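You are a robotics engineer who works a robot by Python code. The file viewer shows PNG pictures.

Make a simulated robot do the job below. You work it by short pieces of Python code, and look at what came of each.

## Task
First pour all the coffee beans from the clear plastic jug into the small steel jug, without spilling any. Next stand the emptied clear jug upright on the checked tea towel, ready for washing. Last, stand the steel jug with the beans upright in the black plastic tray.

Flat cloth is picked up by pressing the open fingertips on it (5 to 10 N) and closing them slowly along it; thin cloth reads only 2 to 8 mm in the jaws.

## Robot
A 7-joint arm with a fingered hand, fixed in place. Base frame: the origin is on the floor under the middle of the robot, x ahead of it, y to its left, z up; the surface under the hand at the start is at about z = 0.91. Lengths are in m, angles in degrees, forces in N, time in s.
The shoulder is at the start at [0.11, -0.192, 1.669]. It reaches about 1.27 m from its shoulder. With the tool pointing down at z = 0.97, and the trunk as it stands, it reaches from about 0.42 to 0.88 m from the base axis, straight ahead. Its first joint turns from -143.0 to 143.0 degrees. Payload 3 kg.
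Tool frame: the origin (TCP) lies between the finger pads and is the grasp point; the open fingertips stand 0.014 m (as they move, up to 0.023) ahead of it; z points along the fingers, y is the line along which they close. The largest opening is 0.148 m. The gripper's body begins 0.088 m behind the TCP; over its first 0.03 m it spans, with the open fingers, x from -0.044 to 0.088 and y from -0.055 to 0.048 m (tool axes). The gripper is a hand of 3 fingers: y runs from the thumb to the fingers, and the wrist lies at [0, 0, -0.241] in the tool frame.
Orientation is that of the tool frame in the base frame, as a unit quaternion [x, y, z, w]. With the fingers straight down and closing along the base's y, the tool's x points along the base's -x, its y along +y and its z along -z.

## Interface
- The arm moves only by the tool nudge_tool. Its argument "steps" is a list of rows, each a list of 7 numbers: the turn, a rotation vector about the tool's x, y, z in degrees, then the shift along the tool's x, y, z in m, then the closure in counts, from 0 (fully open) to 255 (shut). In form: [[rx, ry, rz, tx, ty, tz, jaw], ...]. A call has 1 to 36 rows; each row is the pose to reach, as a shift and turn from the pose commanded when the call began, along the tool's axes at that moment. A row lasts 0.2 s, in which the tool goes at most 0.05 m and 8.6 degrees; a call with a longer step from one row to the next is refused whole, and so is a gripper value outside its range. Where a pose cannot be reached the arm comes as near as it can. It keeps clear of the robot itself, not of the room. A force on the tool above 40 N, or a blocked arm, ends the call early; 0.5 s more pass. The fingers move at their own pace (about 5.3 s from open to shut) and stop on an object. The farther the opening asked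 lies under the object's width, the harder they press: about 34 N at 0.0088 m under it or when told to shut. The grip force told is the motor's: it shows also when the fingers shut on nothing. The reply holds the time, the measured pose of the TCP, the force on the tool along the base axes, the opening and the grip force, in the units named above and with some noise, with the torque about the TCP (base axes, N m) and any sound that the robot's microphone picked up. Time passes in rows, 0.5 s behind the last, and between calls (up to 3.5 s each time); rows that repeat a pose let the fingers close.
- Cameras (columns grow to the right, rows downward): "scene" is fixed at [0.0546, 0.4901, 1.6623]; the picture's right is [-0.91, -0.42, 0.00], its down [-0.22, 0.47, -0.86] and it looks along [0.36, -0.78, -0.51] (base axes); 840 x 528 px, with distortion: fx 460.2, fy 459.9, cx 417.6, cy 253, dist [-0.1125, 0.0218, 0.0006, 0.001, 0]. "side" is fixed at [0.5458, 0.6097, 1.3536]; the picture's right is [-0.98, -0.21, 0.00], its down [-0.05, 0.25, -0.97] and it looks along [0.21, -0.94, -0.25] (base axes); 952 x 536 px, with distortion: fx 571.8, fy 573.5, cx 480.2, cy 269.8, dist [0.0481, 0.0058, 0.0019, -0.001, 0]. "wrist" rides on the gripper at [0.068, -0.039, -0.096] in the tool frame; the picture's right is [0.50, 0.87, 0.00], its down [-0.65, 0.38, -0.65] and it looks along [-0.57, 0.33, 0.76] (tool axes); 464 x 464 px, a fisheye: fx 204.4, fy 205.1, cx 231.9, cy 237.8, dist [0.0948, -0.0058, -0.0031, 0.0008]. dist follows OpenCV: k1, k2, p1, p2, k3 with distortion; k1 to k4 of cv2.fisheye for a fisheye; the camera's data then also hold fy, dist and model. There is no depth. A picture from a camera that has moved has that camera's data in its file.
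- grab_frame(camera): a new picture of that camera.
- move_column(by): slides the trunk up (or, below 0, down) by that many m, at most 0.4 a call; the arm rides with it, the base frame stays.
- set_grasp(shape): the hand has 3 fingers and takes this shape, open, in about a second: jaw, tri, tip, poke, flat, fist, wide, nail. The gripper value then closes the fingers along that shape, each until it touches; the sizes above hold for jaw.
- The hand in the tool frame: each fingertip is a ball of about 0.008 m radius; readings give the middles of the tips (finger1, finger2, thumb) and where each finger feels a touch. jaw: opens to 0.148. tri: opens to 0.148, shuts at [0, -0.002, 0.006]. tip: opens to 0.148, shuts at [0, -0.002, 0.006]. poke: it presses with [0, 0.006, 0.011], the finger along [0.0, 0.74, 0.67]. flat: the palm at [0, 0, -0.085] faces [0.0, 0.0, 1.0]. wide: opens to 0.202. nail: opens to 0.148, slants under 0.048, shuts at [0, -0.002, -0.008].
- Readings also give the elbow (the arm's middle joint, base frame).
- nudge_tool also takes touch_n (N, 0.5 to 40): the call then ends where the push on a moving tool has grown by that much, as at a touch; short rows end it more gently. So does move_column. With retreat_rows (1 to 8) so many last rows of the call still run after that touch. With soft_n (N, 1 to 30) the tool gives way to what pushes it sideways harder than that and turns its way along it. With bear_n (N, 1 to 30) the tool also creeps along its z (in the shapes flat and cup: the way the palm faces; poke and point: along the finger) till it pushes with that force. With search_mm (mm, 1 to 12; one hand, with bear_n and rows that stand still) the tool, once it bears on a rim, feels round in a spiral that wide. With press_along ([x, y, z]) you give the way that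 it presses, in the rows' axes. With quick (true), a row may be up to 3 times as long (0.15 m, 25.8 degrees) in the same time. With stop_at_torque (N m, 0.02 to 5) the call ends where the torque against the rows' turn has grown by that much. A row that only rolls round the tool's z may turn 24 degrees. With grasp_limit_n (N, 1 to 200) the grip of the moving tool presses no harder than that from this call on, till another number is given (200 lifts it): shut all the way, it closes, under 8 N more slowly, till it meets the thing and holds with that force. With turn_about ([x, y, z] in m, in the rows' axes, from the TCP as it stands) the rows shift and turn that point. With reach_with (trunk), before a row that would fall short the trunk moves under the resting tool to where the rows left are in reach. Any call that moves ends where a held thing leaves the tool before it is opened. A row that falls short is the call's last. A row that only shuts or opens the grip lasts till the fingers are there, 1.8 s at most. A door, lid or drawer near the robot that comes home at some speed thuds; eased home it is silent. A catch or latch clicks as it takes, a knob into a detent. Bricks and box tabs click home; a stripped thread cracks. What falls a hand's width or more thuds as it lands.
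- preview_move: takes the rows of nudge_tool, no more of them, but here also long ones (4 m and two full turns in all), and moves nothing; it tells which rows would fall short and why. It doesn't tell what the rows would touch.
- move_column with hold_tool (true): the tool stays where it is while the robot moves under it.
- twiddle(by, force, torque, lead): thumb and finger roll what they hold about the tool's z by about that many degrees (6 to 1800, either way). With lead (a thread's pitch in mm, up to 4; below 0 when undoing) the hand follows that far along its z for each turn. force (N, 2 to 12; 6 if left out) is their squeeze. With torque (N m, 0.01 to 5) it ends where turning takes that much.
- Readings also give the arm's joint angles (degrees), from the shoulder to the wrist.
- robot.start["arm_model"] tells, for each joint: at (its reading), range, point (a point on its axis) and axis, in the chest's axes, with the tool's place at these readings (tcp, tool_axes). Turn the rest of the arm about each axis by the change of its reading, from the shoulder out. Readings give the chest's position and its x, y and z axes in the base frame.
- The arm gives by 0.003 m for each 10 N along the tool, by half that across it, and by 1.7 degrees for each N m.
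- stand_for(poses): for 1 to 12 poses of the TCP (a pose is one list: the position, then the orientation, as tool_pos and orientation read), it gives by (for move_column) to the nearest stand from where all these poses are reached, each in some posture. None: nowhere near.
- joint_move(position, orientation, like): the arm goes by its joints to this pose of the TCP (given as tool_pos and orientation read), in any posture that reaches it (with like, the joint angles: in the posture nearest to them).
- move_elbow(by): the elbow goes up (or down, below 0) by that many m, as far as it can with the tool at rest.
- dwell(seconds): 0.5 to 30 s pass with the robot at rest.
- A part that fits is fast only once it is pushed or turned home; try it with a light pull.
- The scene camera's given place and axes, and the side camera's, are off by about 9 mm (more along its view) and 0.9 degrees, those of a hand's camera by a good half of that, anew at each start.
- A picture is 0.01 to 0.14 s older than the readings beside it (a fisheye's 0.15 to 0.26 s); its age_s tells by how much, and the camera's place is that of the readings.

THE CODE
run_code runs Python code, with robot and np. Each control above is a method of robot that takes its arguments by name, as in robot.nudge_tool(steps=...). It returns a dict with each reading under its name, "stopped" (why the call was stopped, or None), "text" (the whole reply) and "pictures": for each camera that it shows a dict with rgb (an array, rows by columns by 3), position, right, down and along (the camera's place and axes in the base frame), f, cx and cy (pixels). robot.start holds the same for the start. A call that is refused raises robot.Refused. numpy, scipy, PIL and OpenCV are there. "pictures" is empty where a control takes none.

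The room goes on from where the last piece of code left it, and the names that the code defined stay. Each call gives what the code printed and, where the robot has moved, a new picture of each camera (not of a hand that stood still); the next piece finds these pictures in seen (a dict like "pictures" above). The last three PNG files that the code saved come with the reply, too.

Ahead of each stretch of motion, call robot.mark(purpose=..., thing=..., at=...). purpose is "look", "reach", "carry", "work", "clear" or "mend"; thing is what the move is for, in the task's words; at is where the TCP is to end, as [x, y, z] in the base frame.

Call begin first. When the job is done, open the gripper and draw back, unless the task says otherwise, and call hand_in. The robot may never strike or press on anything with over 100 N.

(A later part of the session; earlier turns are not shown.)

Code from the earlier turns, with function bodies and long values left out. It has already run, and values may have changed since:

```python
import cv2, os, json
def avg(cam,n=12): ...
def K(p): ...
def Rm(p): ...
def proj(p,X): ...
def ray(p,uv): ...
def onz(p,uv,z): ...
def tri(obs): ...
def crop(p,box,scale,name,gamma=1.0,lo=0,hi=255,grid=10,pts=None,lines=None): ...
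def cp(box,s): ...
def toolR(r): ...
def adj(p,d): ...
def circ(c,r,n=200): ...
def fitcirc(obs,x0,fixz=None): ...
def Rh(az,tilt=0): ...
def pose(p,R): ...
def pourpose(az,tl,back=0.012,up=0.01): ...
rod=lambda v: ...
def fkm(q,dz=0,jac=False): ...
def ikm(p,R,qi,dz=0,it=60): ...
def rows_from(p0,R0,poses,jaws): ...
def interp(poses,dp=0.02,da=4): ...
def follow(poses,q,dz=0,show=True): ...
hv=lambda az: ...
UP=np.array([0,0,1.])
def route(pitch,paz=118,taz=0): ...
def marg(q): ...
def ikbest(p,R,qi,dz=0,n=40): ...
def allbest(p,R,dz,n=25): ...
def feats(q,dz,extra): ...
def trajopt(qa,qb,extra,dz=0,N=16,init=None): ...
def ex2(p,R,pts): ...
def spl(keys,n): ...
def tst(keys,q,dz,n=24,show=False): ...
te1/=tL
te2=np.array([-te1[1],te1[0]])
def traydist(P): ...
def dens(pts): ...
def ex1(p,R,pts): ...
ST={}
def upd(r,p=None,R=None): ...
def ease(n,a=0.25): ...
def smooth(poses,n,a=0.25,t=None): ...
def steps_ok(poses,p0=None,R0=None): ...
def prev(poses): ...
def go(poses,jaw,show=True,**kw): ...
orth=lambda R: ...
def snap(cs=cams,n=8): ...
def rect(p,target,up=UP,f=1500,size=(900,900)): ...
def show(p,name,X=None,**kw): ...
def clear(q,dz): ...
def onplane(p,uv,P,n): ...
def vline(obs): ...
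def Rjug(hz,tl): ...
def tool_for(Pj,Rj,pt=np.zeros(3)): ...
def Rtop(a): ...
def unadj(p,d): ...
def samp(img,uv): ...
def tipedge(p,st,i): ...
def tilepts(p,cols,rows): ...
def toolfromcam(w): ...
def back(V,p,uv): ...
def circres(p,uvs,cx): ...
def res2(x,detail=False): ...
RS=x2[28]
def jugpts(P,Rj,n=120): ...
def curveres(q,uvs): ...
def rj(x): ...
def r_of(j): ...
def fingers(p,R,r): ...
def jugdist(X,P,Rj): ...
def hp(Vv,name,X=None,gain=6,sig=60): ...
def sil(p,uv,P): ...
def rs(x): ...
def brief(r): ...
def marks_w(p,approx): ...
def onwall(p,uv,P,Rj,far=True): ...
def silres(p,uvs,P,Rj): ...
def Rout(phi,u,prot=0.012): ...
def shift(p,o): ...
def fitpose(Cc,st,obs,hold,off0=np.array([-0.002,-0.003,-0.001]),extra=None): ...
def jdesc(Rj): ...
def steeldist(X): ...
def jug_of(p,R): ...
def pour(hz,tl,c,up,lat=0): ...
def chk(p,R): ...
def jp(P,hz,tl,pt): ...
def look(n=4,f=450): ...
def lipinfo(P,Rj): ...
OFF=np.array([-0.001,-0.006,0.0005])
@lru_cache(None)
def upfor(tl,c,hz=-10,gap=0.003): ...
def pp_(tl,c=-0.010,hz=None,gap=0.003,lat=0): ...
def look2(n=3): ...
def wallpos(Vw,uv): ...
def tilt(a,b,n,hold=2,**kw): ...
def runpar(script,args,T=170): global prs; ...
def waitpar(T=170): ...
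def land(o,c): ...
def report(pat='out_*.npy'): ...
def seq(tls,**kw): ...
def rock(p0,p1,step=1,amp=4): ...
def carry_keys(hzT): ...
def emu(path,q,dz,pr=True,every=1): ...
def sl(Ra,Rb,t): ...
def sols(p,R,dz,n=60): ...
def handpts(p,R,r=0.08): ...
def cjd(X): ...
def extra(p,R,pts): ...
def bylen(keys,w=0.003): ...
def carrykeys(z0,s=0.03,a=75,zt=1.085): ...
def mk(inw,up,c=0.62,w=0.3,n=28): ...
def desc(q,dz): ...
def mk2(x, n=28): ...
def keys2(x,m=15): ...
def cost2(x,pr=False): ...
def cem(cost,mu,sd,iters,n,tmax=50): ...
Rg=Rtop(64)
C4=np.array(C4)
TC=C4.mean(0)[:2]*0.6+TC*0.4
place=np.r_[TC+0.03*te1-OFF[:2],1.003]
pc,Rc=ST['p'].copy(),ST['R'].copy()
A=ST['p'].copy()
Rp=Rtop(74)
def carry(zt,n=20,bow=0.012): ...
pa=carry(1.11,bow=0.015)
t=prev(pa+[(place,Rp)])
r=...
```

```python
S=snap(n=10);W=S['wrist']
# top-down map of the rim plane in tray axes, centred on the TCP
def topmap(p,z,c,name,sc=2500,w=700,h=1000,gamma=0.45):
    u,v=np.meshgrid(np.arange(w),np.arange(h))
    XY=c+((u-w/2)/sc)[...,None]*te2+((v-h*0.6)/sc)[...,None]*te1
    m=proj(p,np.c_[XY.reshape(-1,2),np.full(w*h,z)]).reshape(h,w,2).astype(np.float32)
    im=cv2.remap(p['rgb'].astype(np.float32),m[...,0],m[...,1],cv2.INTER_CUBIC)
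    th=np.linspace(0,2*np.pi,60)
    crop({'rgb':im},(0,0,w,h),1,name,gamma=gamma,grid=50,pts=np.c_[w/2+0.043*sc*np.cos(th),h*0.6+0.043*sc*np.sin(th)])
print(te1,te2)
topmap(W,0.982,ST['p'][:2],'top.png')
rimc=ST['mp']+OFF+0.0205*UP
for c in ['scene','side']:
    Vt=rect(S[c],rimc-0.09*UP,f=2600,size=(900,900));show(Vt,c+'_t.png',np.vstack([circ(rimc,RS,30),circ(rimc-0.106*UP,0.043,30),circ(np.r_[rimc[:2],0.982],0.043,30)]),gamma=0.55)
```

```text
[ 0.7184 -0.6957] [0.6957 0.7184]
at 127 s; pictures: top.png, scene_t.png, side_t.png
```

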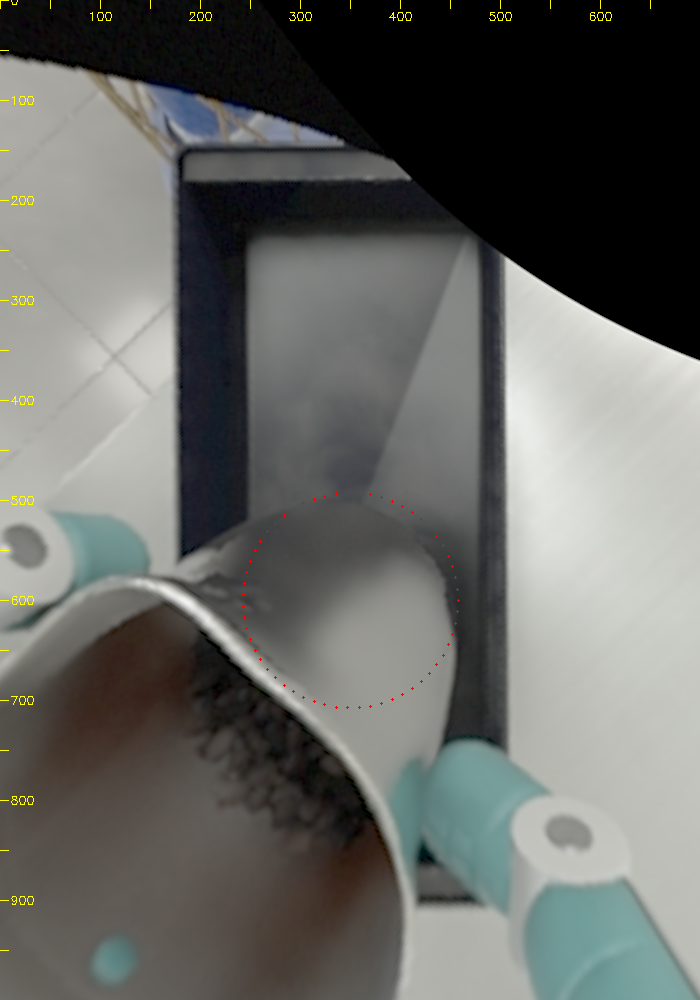

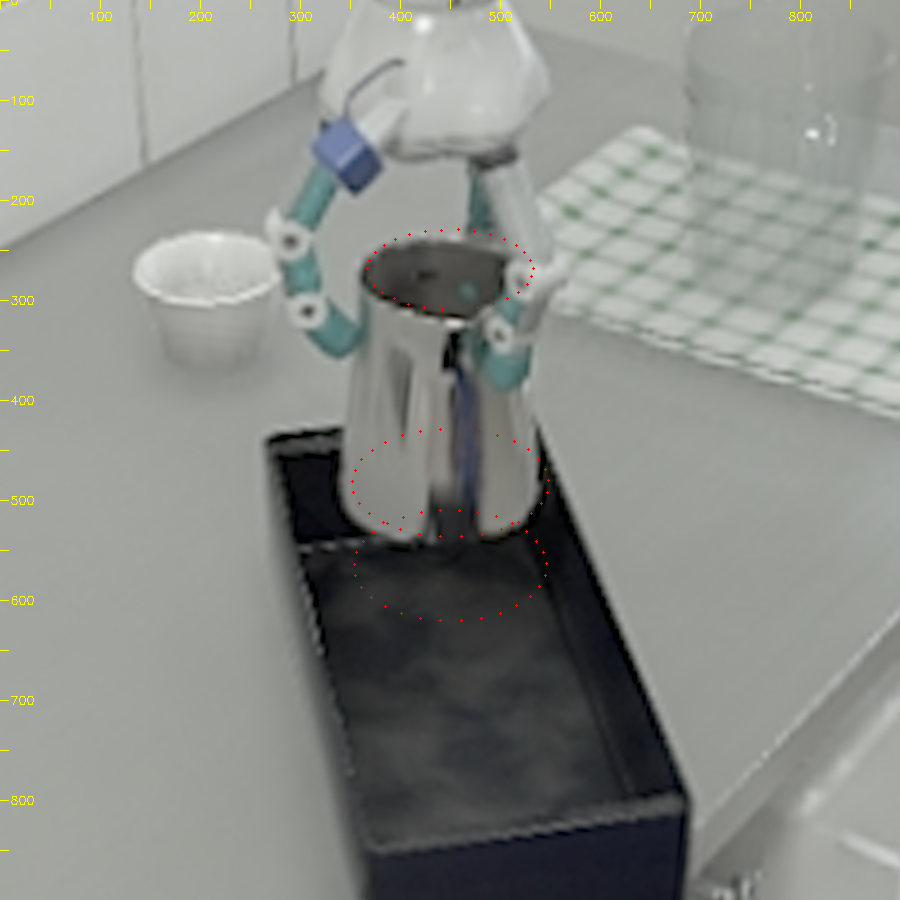

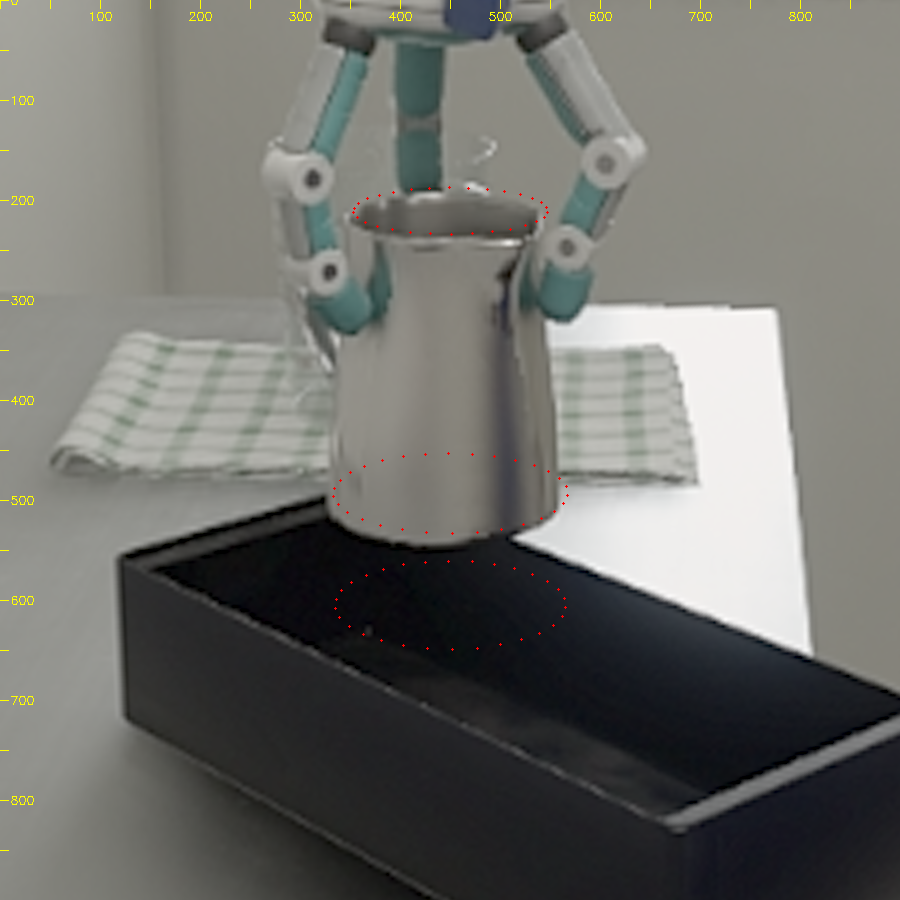

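```python
xy=ST['p'][:2]-0.004*te2
pa=smooth([(ST['p'],Rp),(np.r_[xy,1.075],Rp),(np.r_[xy,1.045],Rp),(np.r_[xy,1.012],Rp)],10,a=0.35)
slow=[(np.r_[xy,z],Rp) for z in np.arange(1.0104,0.9955,-0.0016)]
t=prev(pa+slow);print(t)
if 'every row' in t:
    robot.mark(purpose='carry',thing='small steel jug with the beans',at=[float(xy[0]),float(xy[1]),1.002])
    r=go(pa,255,show=False);print(r['tool_pos'],r['ft_force'],r['stopped'])
    if r['stopped'] is None and r['ft_force'][2]<-1.0:
        r=go(slow,255,touch_n=2.0)
```

```text
every row is in reach
[0.6236, -0.285, 1.014] [-0.3, 0.4, -2.1] None
time_s: 131.3
tool_pos: [0.6229, -0.2854, 1.0029]
orientation: [0.8, 0.601, 0.0, 0.0]
ft_force: [0.3, -0.2, -1.8]
torque: [-0.02, 0.02, -0.02]
gripper_width: 0.0703
grasp_force: 17.4
shape: jaw
fingertips: [[0.0374, 0.0194, 0.0055], [-0.035, 0.0186, 0.0064], [0.0, -0.0451, 0.0064]]
touch: [[0.0336, 0.0158, 0.0058], [-0.0309, 0.0161, 0.0062], [-0.0005, -0.0413, 0.0058]]
joint angles: [-10.3, 3.3, 29.9, 25.5, 62.0, -35.2, 37.1]
elbow: [0.3783, -0.379, 1.2978]
joints allow a turn about the tool's z of: [140.0, -210.0]
trunk travel left (down, up): [-0.885, 0.005]
chest position: [0.0034, -0.0042, 1.6826]
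chest axes: [[1.0, 0.0, -0.0013], [0.0, 1.0, 0.0018], [0.0013, -0.0018, 1.0]]
stopped in row 8: the force on the tool changed by as much as was asked; the commanded pose now lies on the row's line, as far along as the tool got
at 131 s; pictures: scene, wrist, side
```

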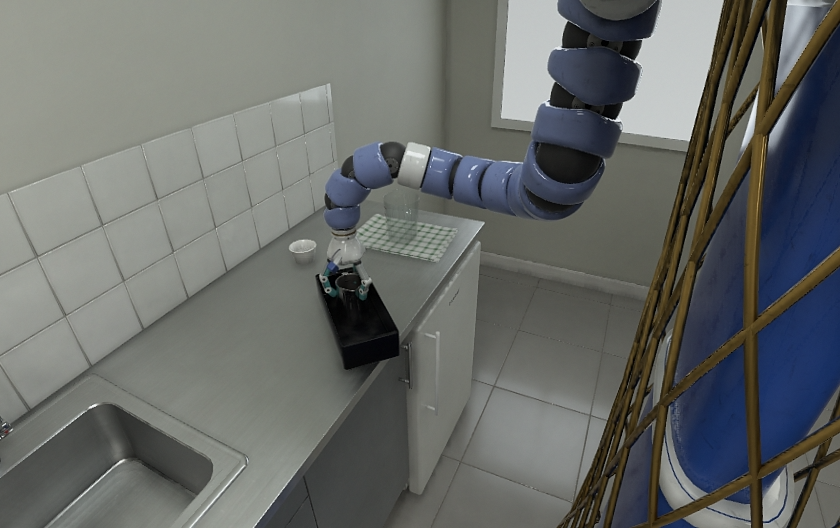

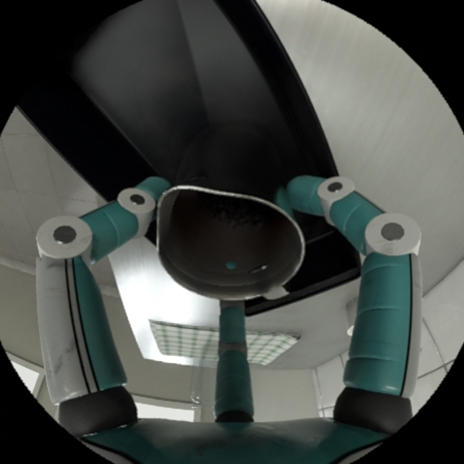

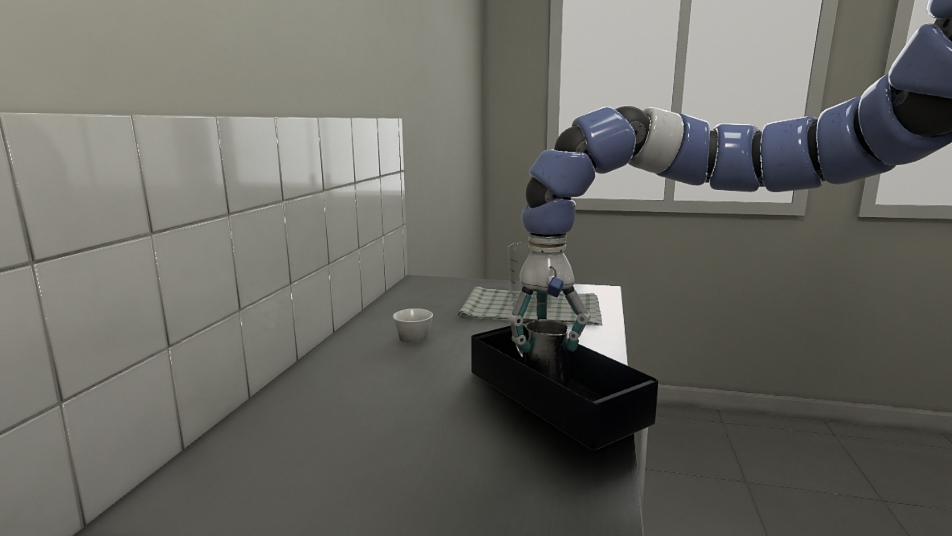

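```python
pd=ST['p']-0.0008*UP;Rd=ST['R'].copy()
def retreat(h,back,tilt,n=11):
    Re=rod(np.radians(tilt)*np.cross(-UP,hv(-10)))@Rd
    ks=[(pd,Rd),(pd+0.025*UP,Rd),(pd+0.055*UP,Rd),(pd+(0.055+h)/2*UP-0.3*back*hv(-10),sl(Rd,Re,0.35)),(pd+h*UP-back*hv(-10),Re)]
    return smooth(ks,n,a=0.35,t=bylen(ks))
for h,back,tilt in [(0.14,0,0),(0.16,0,0),(0.16,0.04,0),(0.17,0.04,10),(0.17,0.07,10),(0.18,0.05,20)]:
    pa=retreat(h,back,tilt);Q,E=emu(pa,ST['q'],ST['dz'],pr=False)
    print(h,back,tilt,np.round(Q[-1]),E.max().round(4),clear(Q[-1],ST['dz']),prev(pa)[:100])
```

```text
0.14 0 0 [ -2.   7.  35.  29.  81. -39.  45.] 0.0002 (0.301, 0.371) every row is in reach
0.16 0 0 [ -1.   7.  36.  29.  84. -39.  46.] 0.0046 (0.319, 0.389) every row is in reach
0.16 0.04 0 [  5.   7.  36.  32.  89. -39.  51.] 0.0025 (0.32, 0.39) every row is in reach
0.17 0.04 10 [ 16.   7.  31.  36.  82. -39.  54.] 0.0001 (0.328, 0.398) every row is in reach
0.17 0.07 10 [ 18.   7.  36.  37.  91. -37.  59.] 0.0052 (0.327, 0.397) would fall short: row 10, 11 (row 10: joint 3, 4 at its end (1 is at the shoulder); short by 0.006 m
0.18 0.05 20 [ 18.   6.  36.  37.  84. -35.  56.] 0.0287 (0.327, 0.397) would fall short: row 9, 10, 11 (row 9: joint 3, 4 at its end (1 is at the shoulder); short by 0.014
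at 131 s; pictures: scene, wrist, side
```

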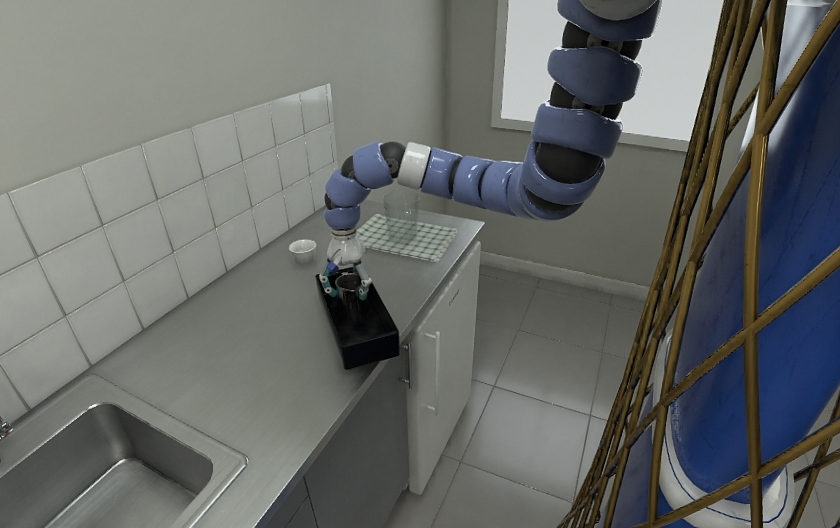

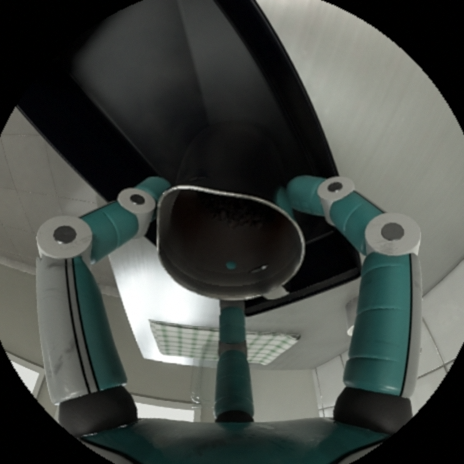

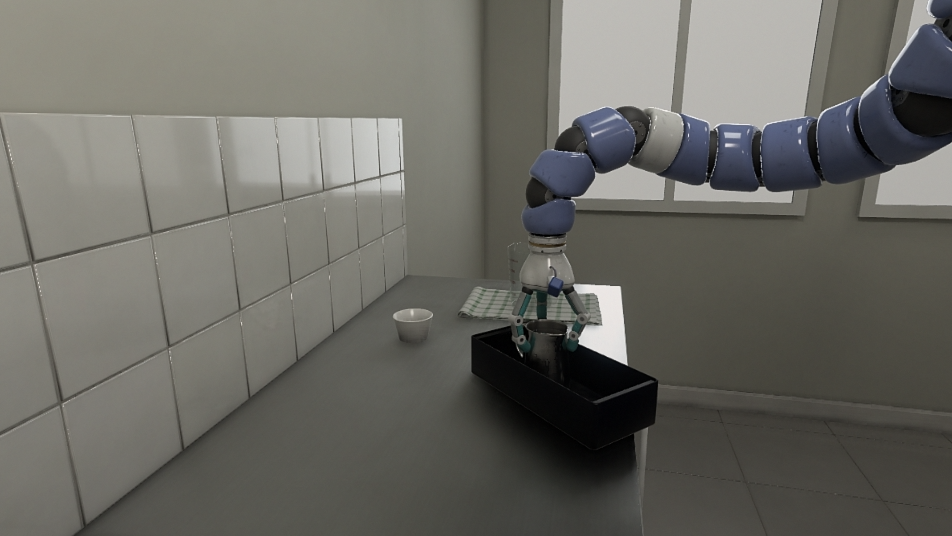

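```python
pa=retreat(0.17,0.03,10,n=12)
t=prev([(pd,Rd)]*2+pa);print(t)
if 'every row' in t:
    robot.mark(purpose='clear',thing='small steel jug with the beans',at=[float(v) for v in pa[-1][0]])
    r=go([(pd,Rd)]*3+pa,[255,100,100]+[100,80,40]+[0]*9)
```

```text
every row is in reach
time_s: 135.4
tool_pos: [0.5928, -0.2814, 1.1717]
orientation: [0.796, 0.599, 0.057, 0.065]
ft_force: [-0.3, -0.5, -0.5]
torque: [0.03, 0.01, 0.01]
gripper_width: 0.1473
grasp_force: 0.1
shape: jaw
fingertips: [[0.0711, 0.0418, 0.0065], [-0.0714, 0.0408, 0.0062], [0.0001, -0.0824, 0.0062]]
joint angles: [13.8, 6.8, 31.9, 35.3, 82.0, -38.9, 54.3]
elbow: [0.3482, -0.4314, 1.3947]
joints allow a turn about the tool's z of: [110.0, -220.0]
trunk travel left (down, up): [-0.885, 0.005]
chest position: [0.0031, -0.0043, 1.6823]
chest axes: [[1.0, -0.0001, -0.0011], [0.0001, 1.0, 0.0019], [0.0011, -0.0019, 1.0]]
at 135 s; pictures: scene, wrist, side
```

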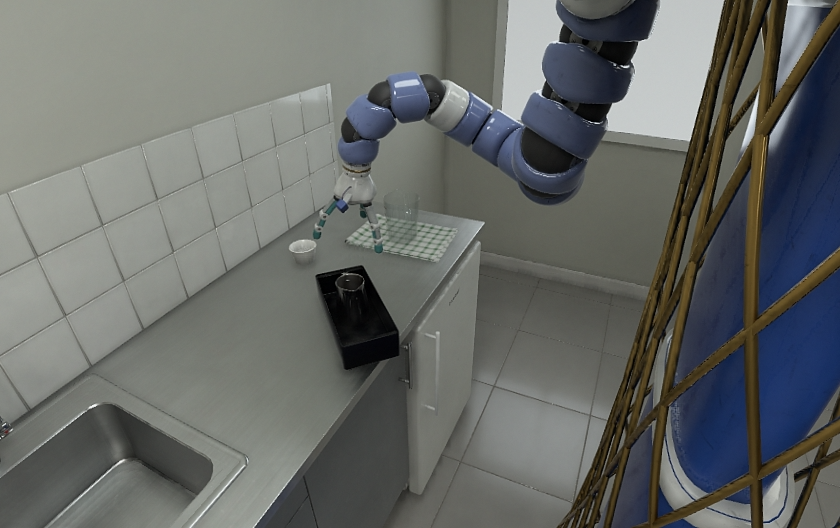

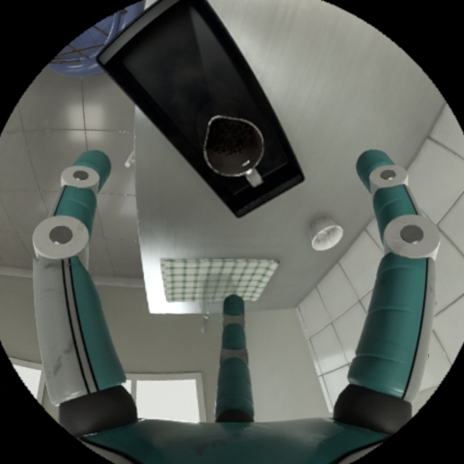

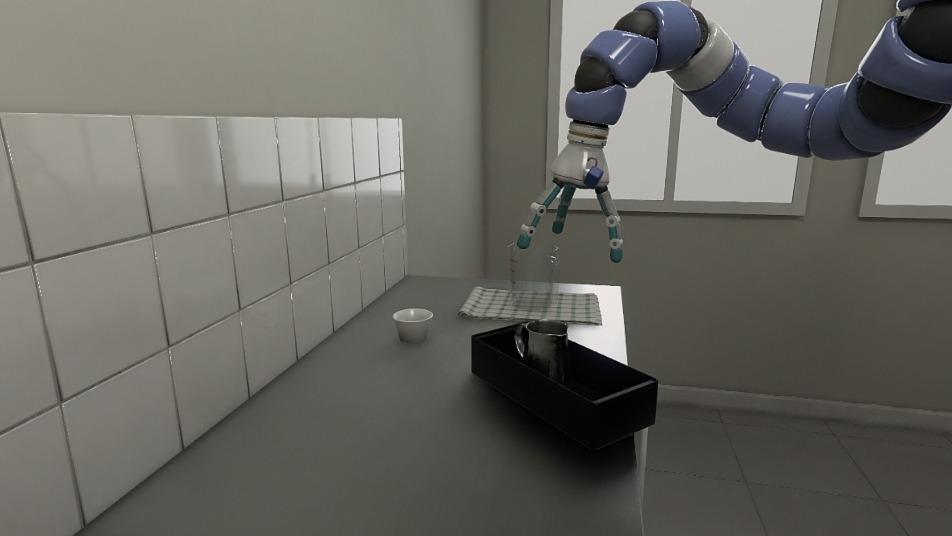

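```python
S=snap(n=10)
V=rect(S['wrist'],np.r_[xy,0.98],up=hv(104),f=900,size=(800,800));show(V,'fin_w.png',gamma=0.5)
for c,box in [('scene',(0,170,500,528)),('side',(180,220,700,536))]:
    a=robot.start['pictures'][c]['rgb'][box[1]:box[3],box[0]:box[2]].astype(np.float32);b=S[c]['rgb'][box[1]:box[3],box[0]:box[2]].astype(np.float32)
    im=np.vstack([a,b]);crop({'rgb':im},(0,0,im.shape[1],im.shape[0]),2,'fin_'+c+'.png',gamma=0.7,grid=0)
```

```text
at 135 s; pictures: fin_w.png, fin_scene.png, fin_side.png
```

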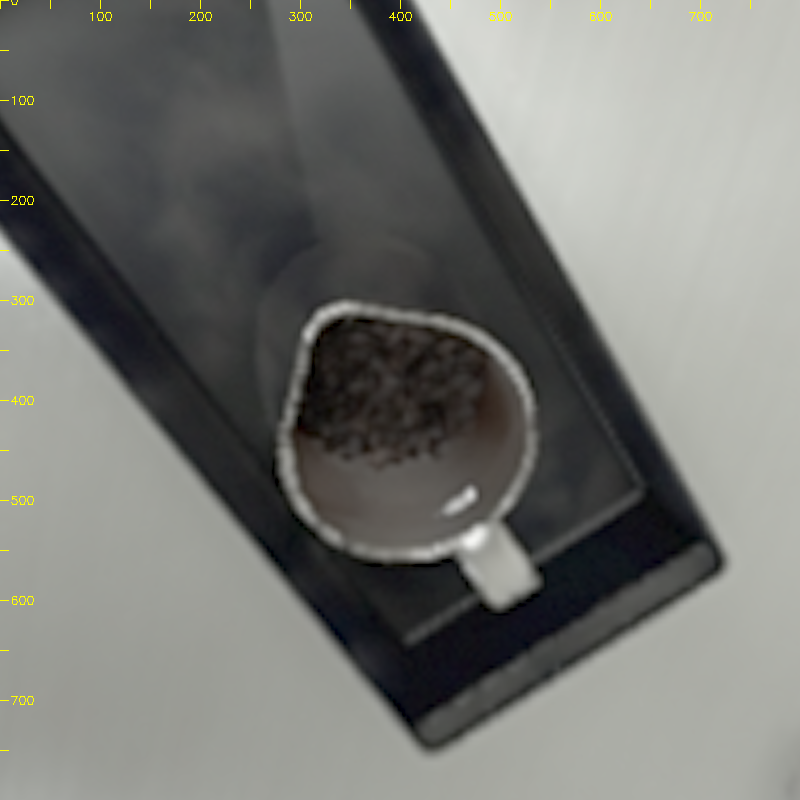

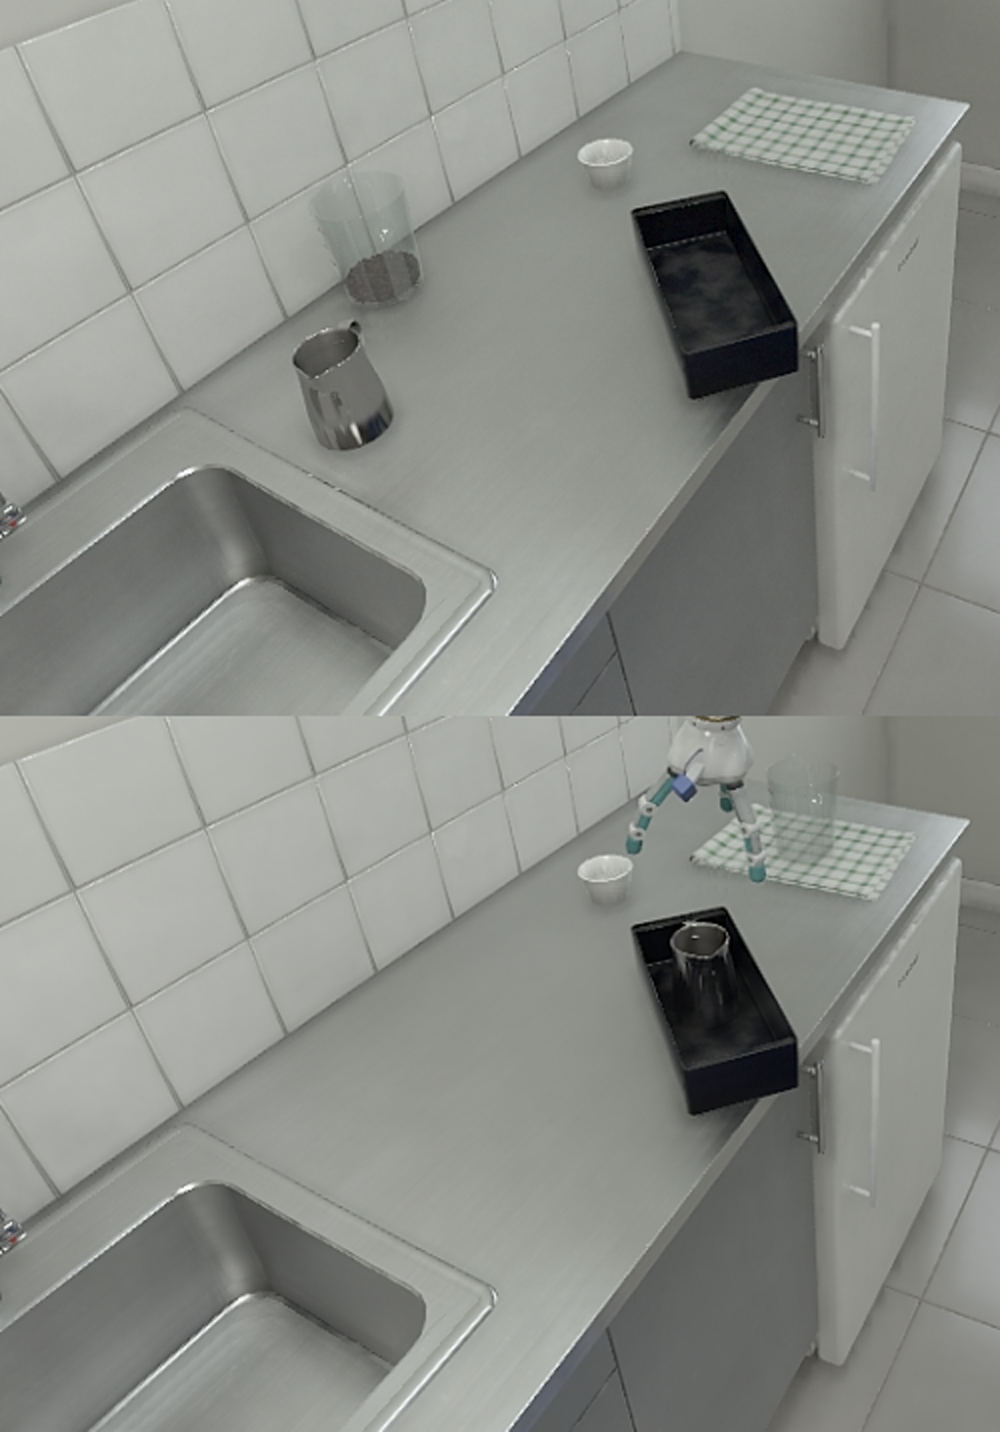

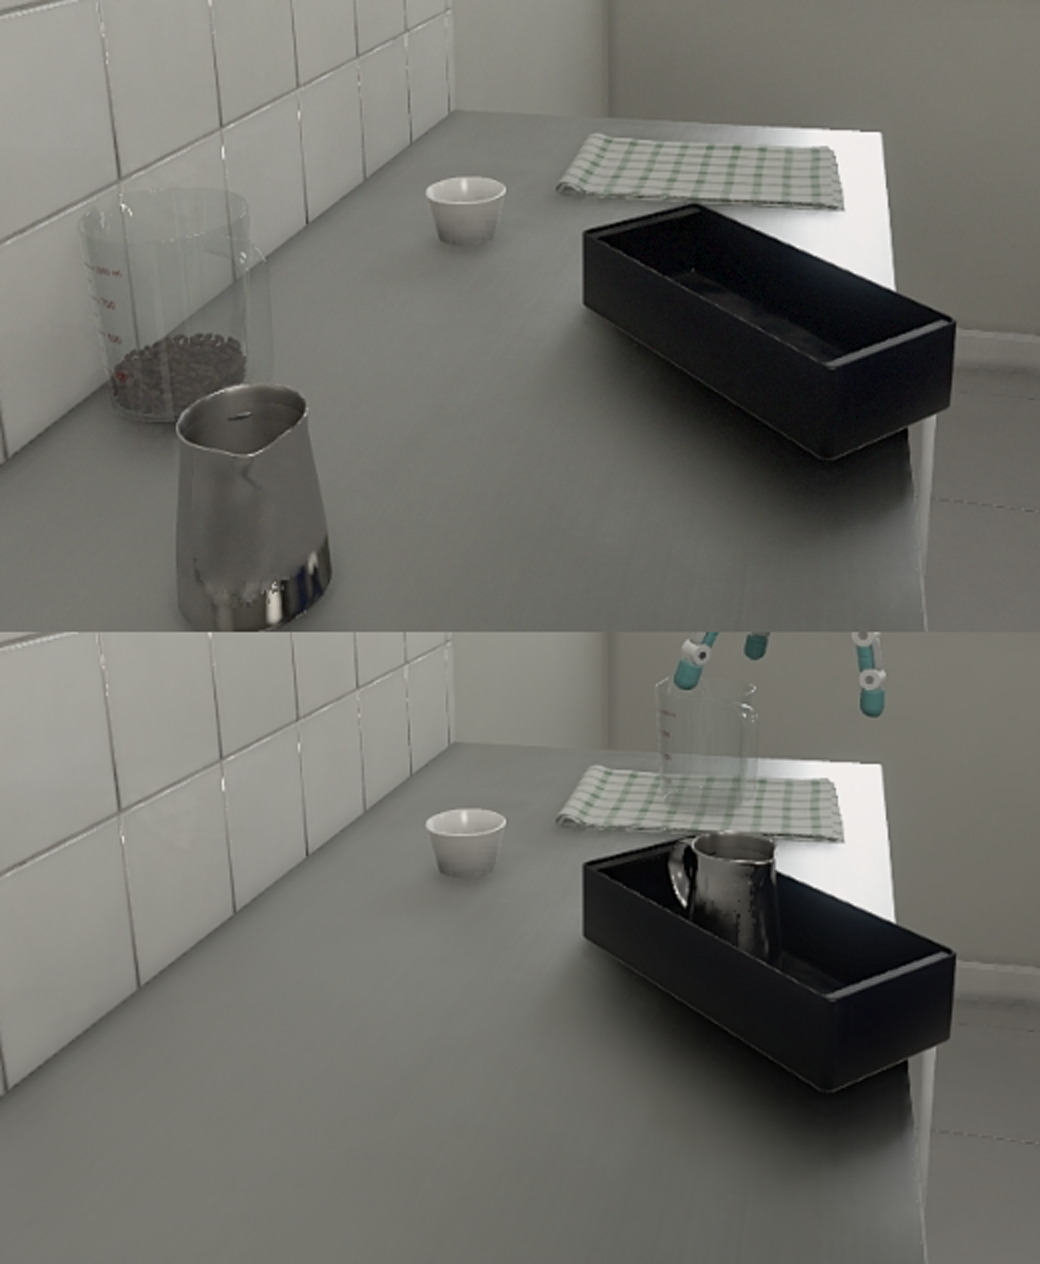

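Request:
hand_in()

```text
Handed in.
```

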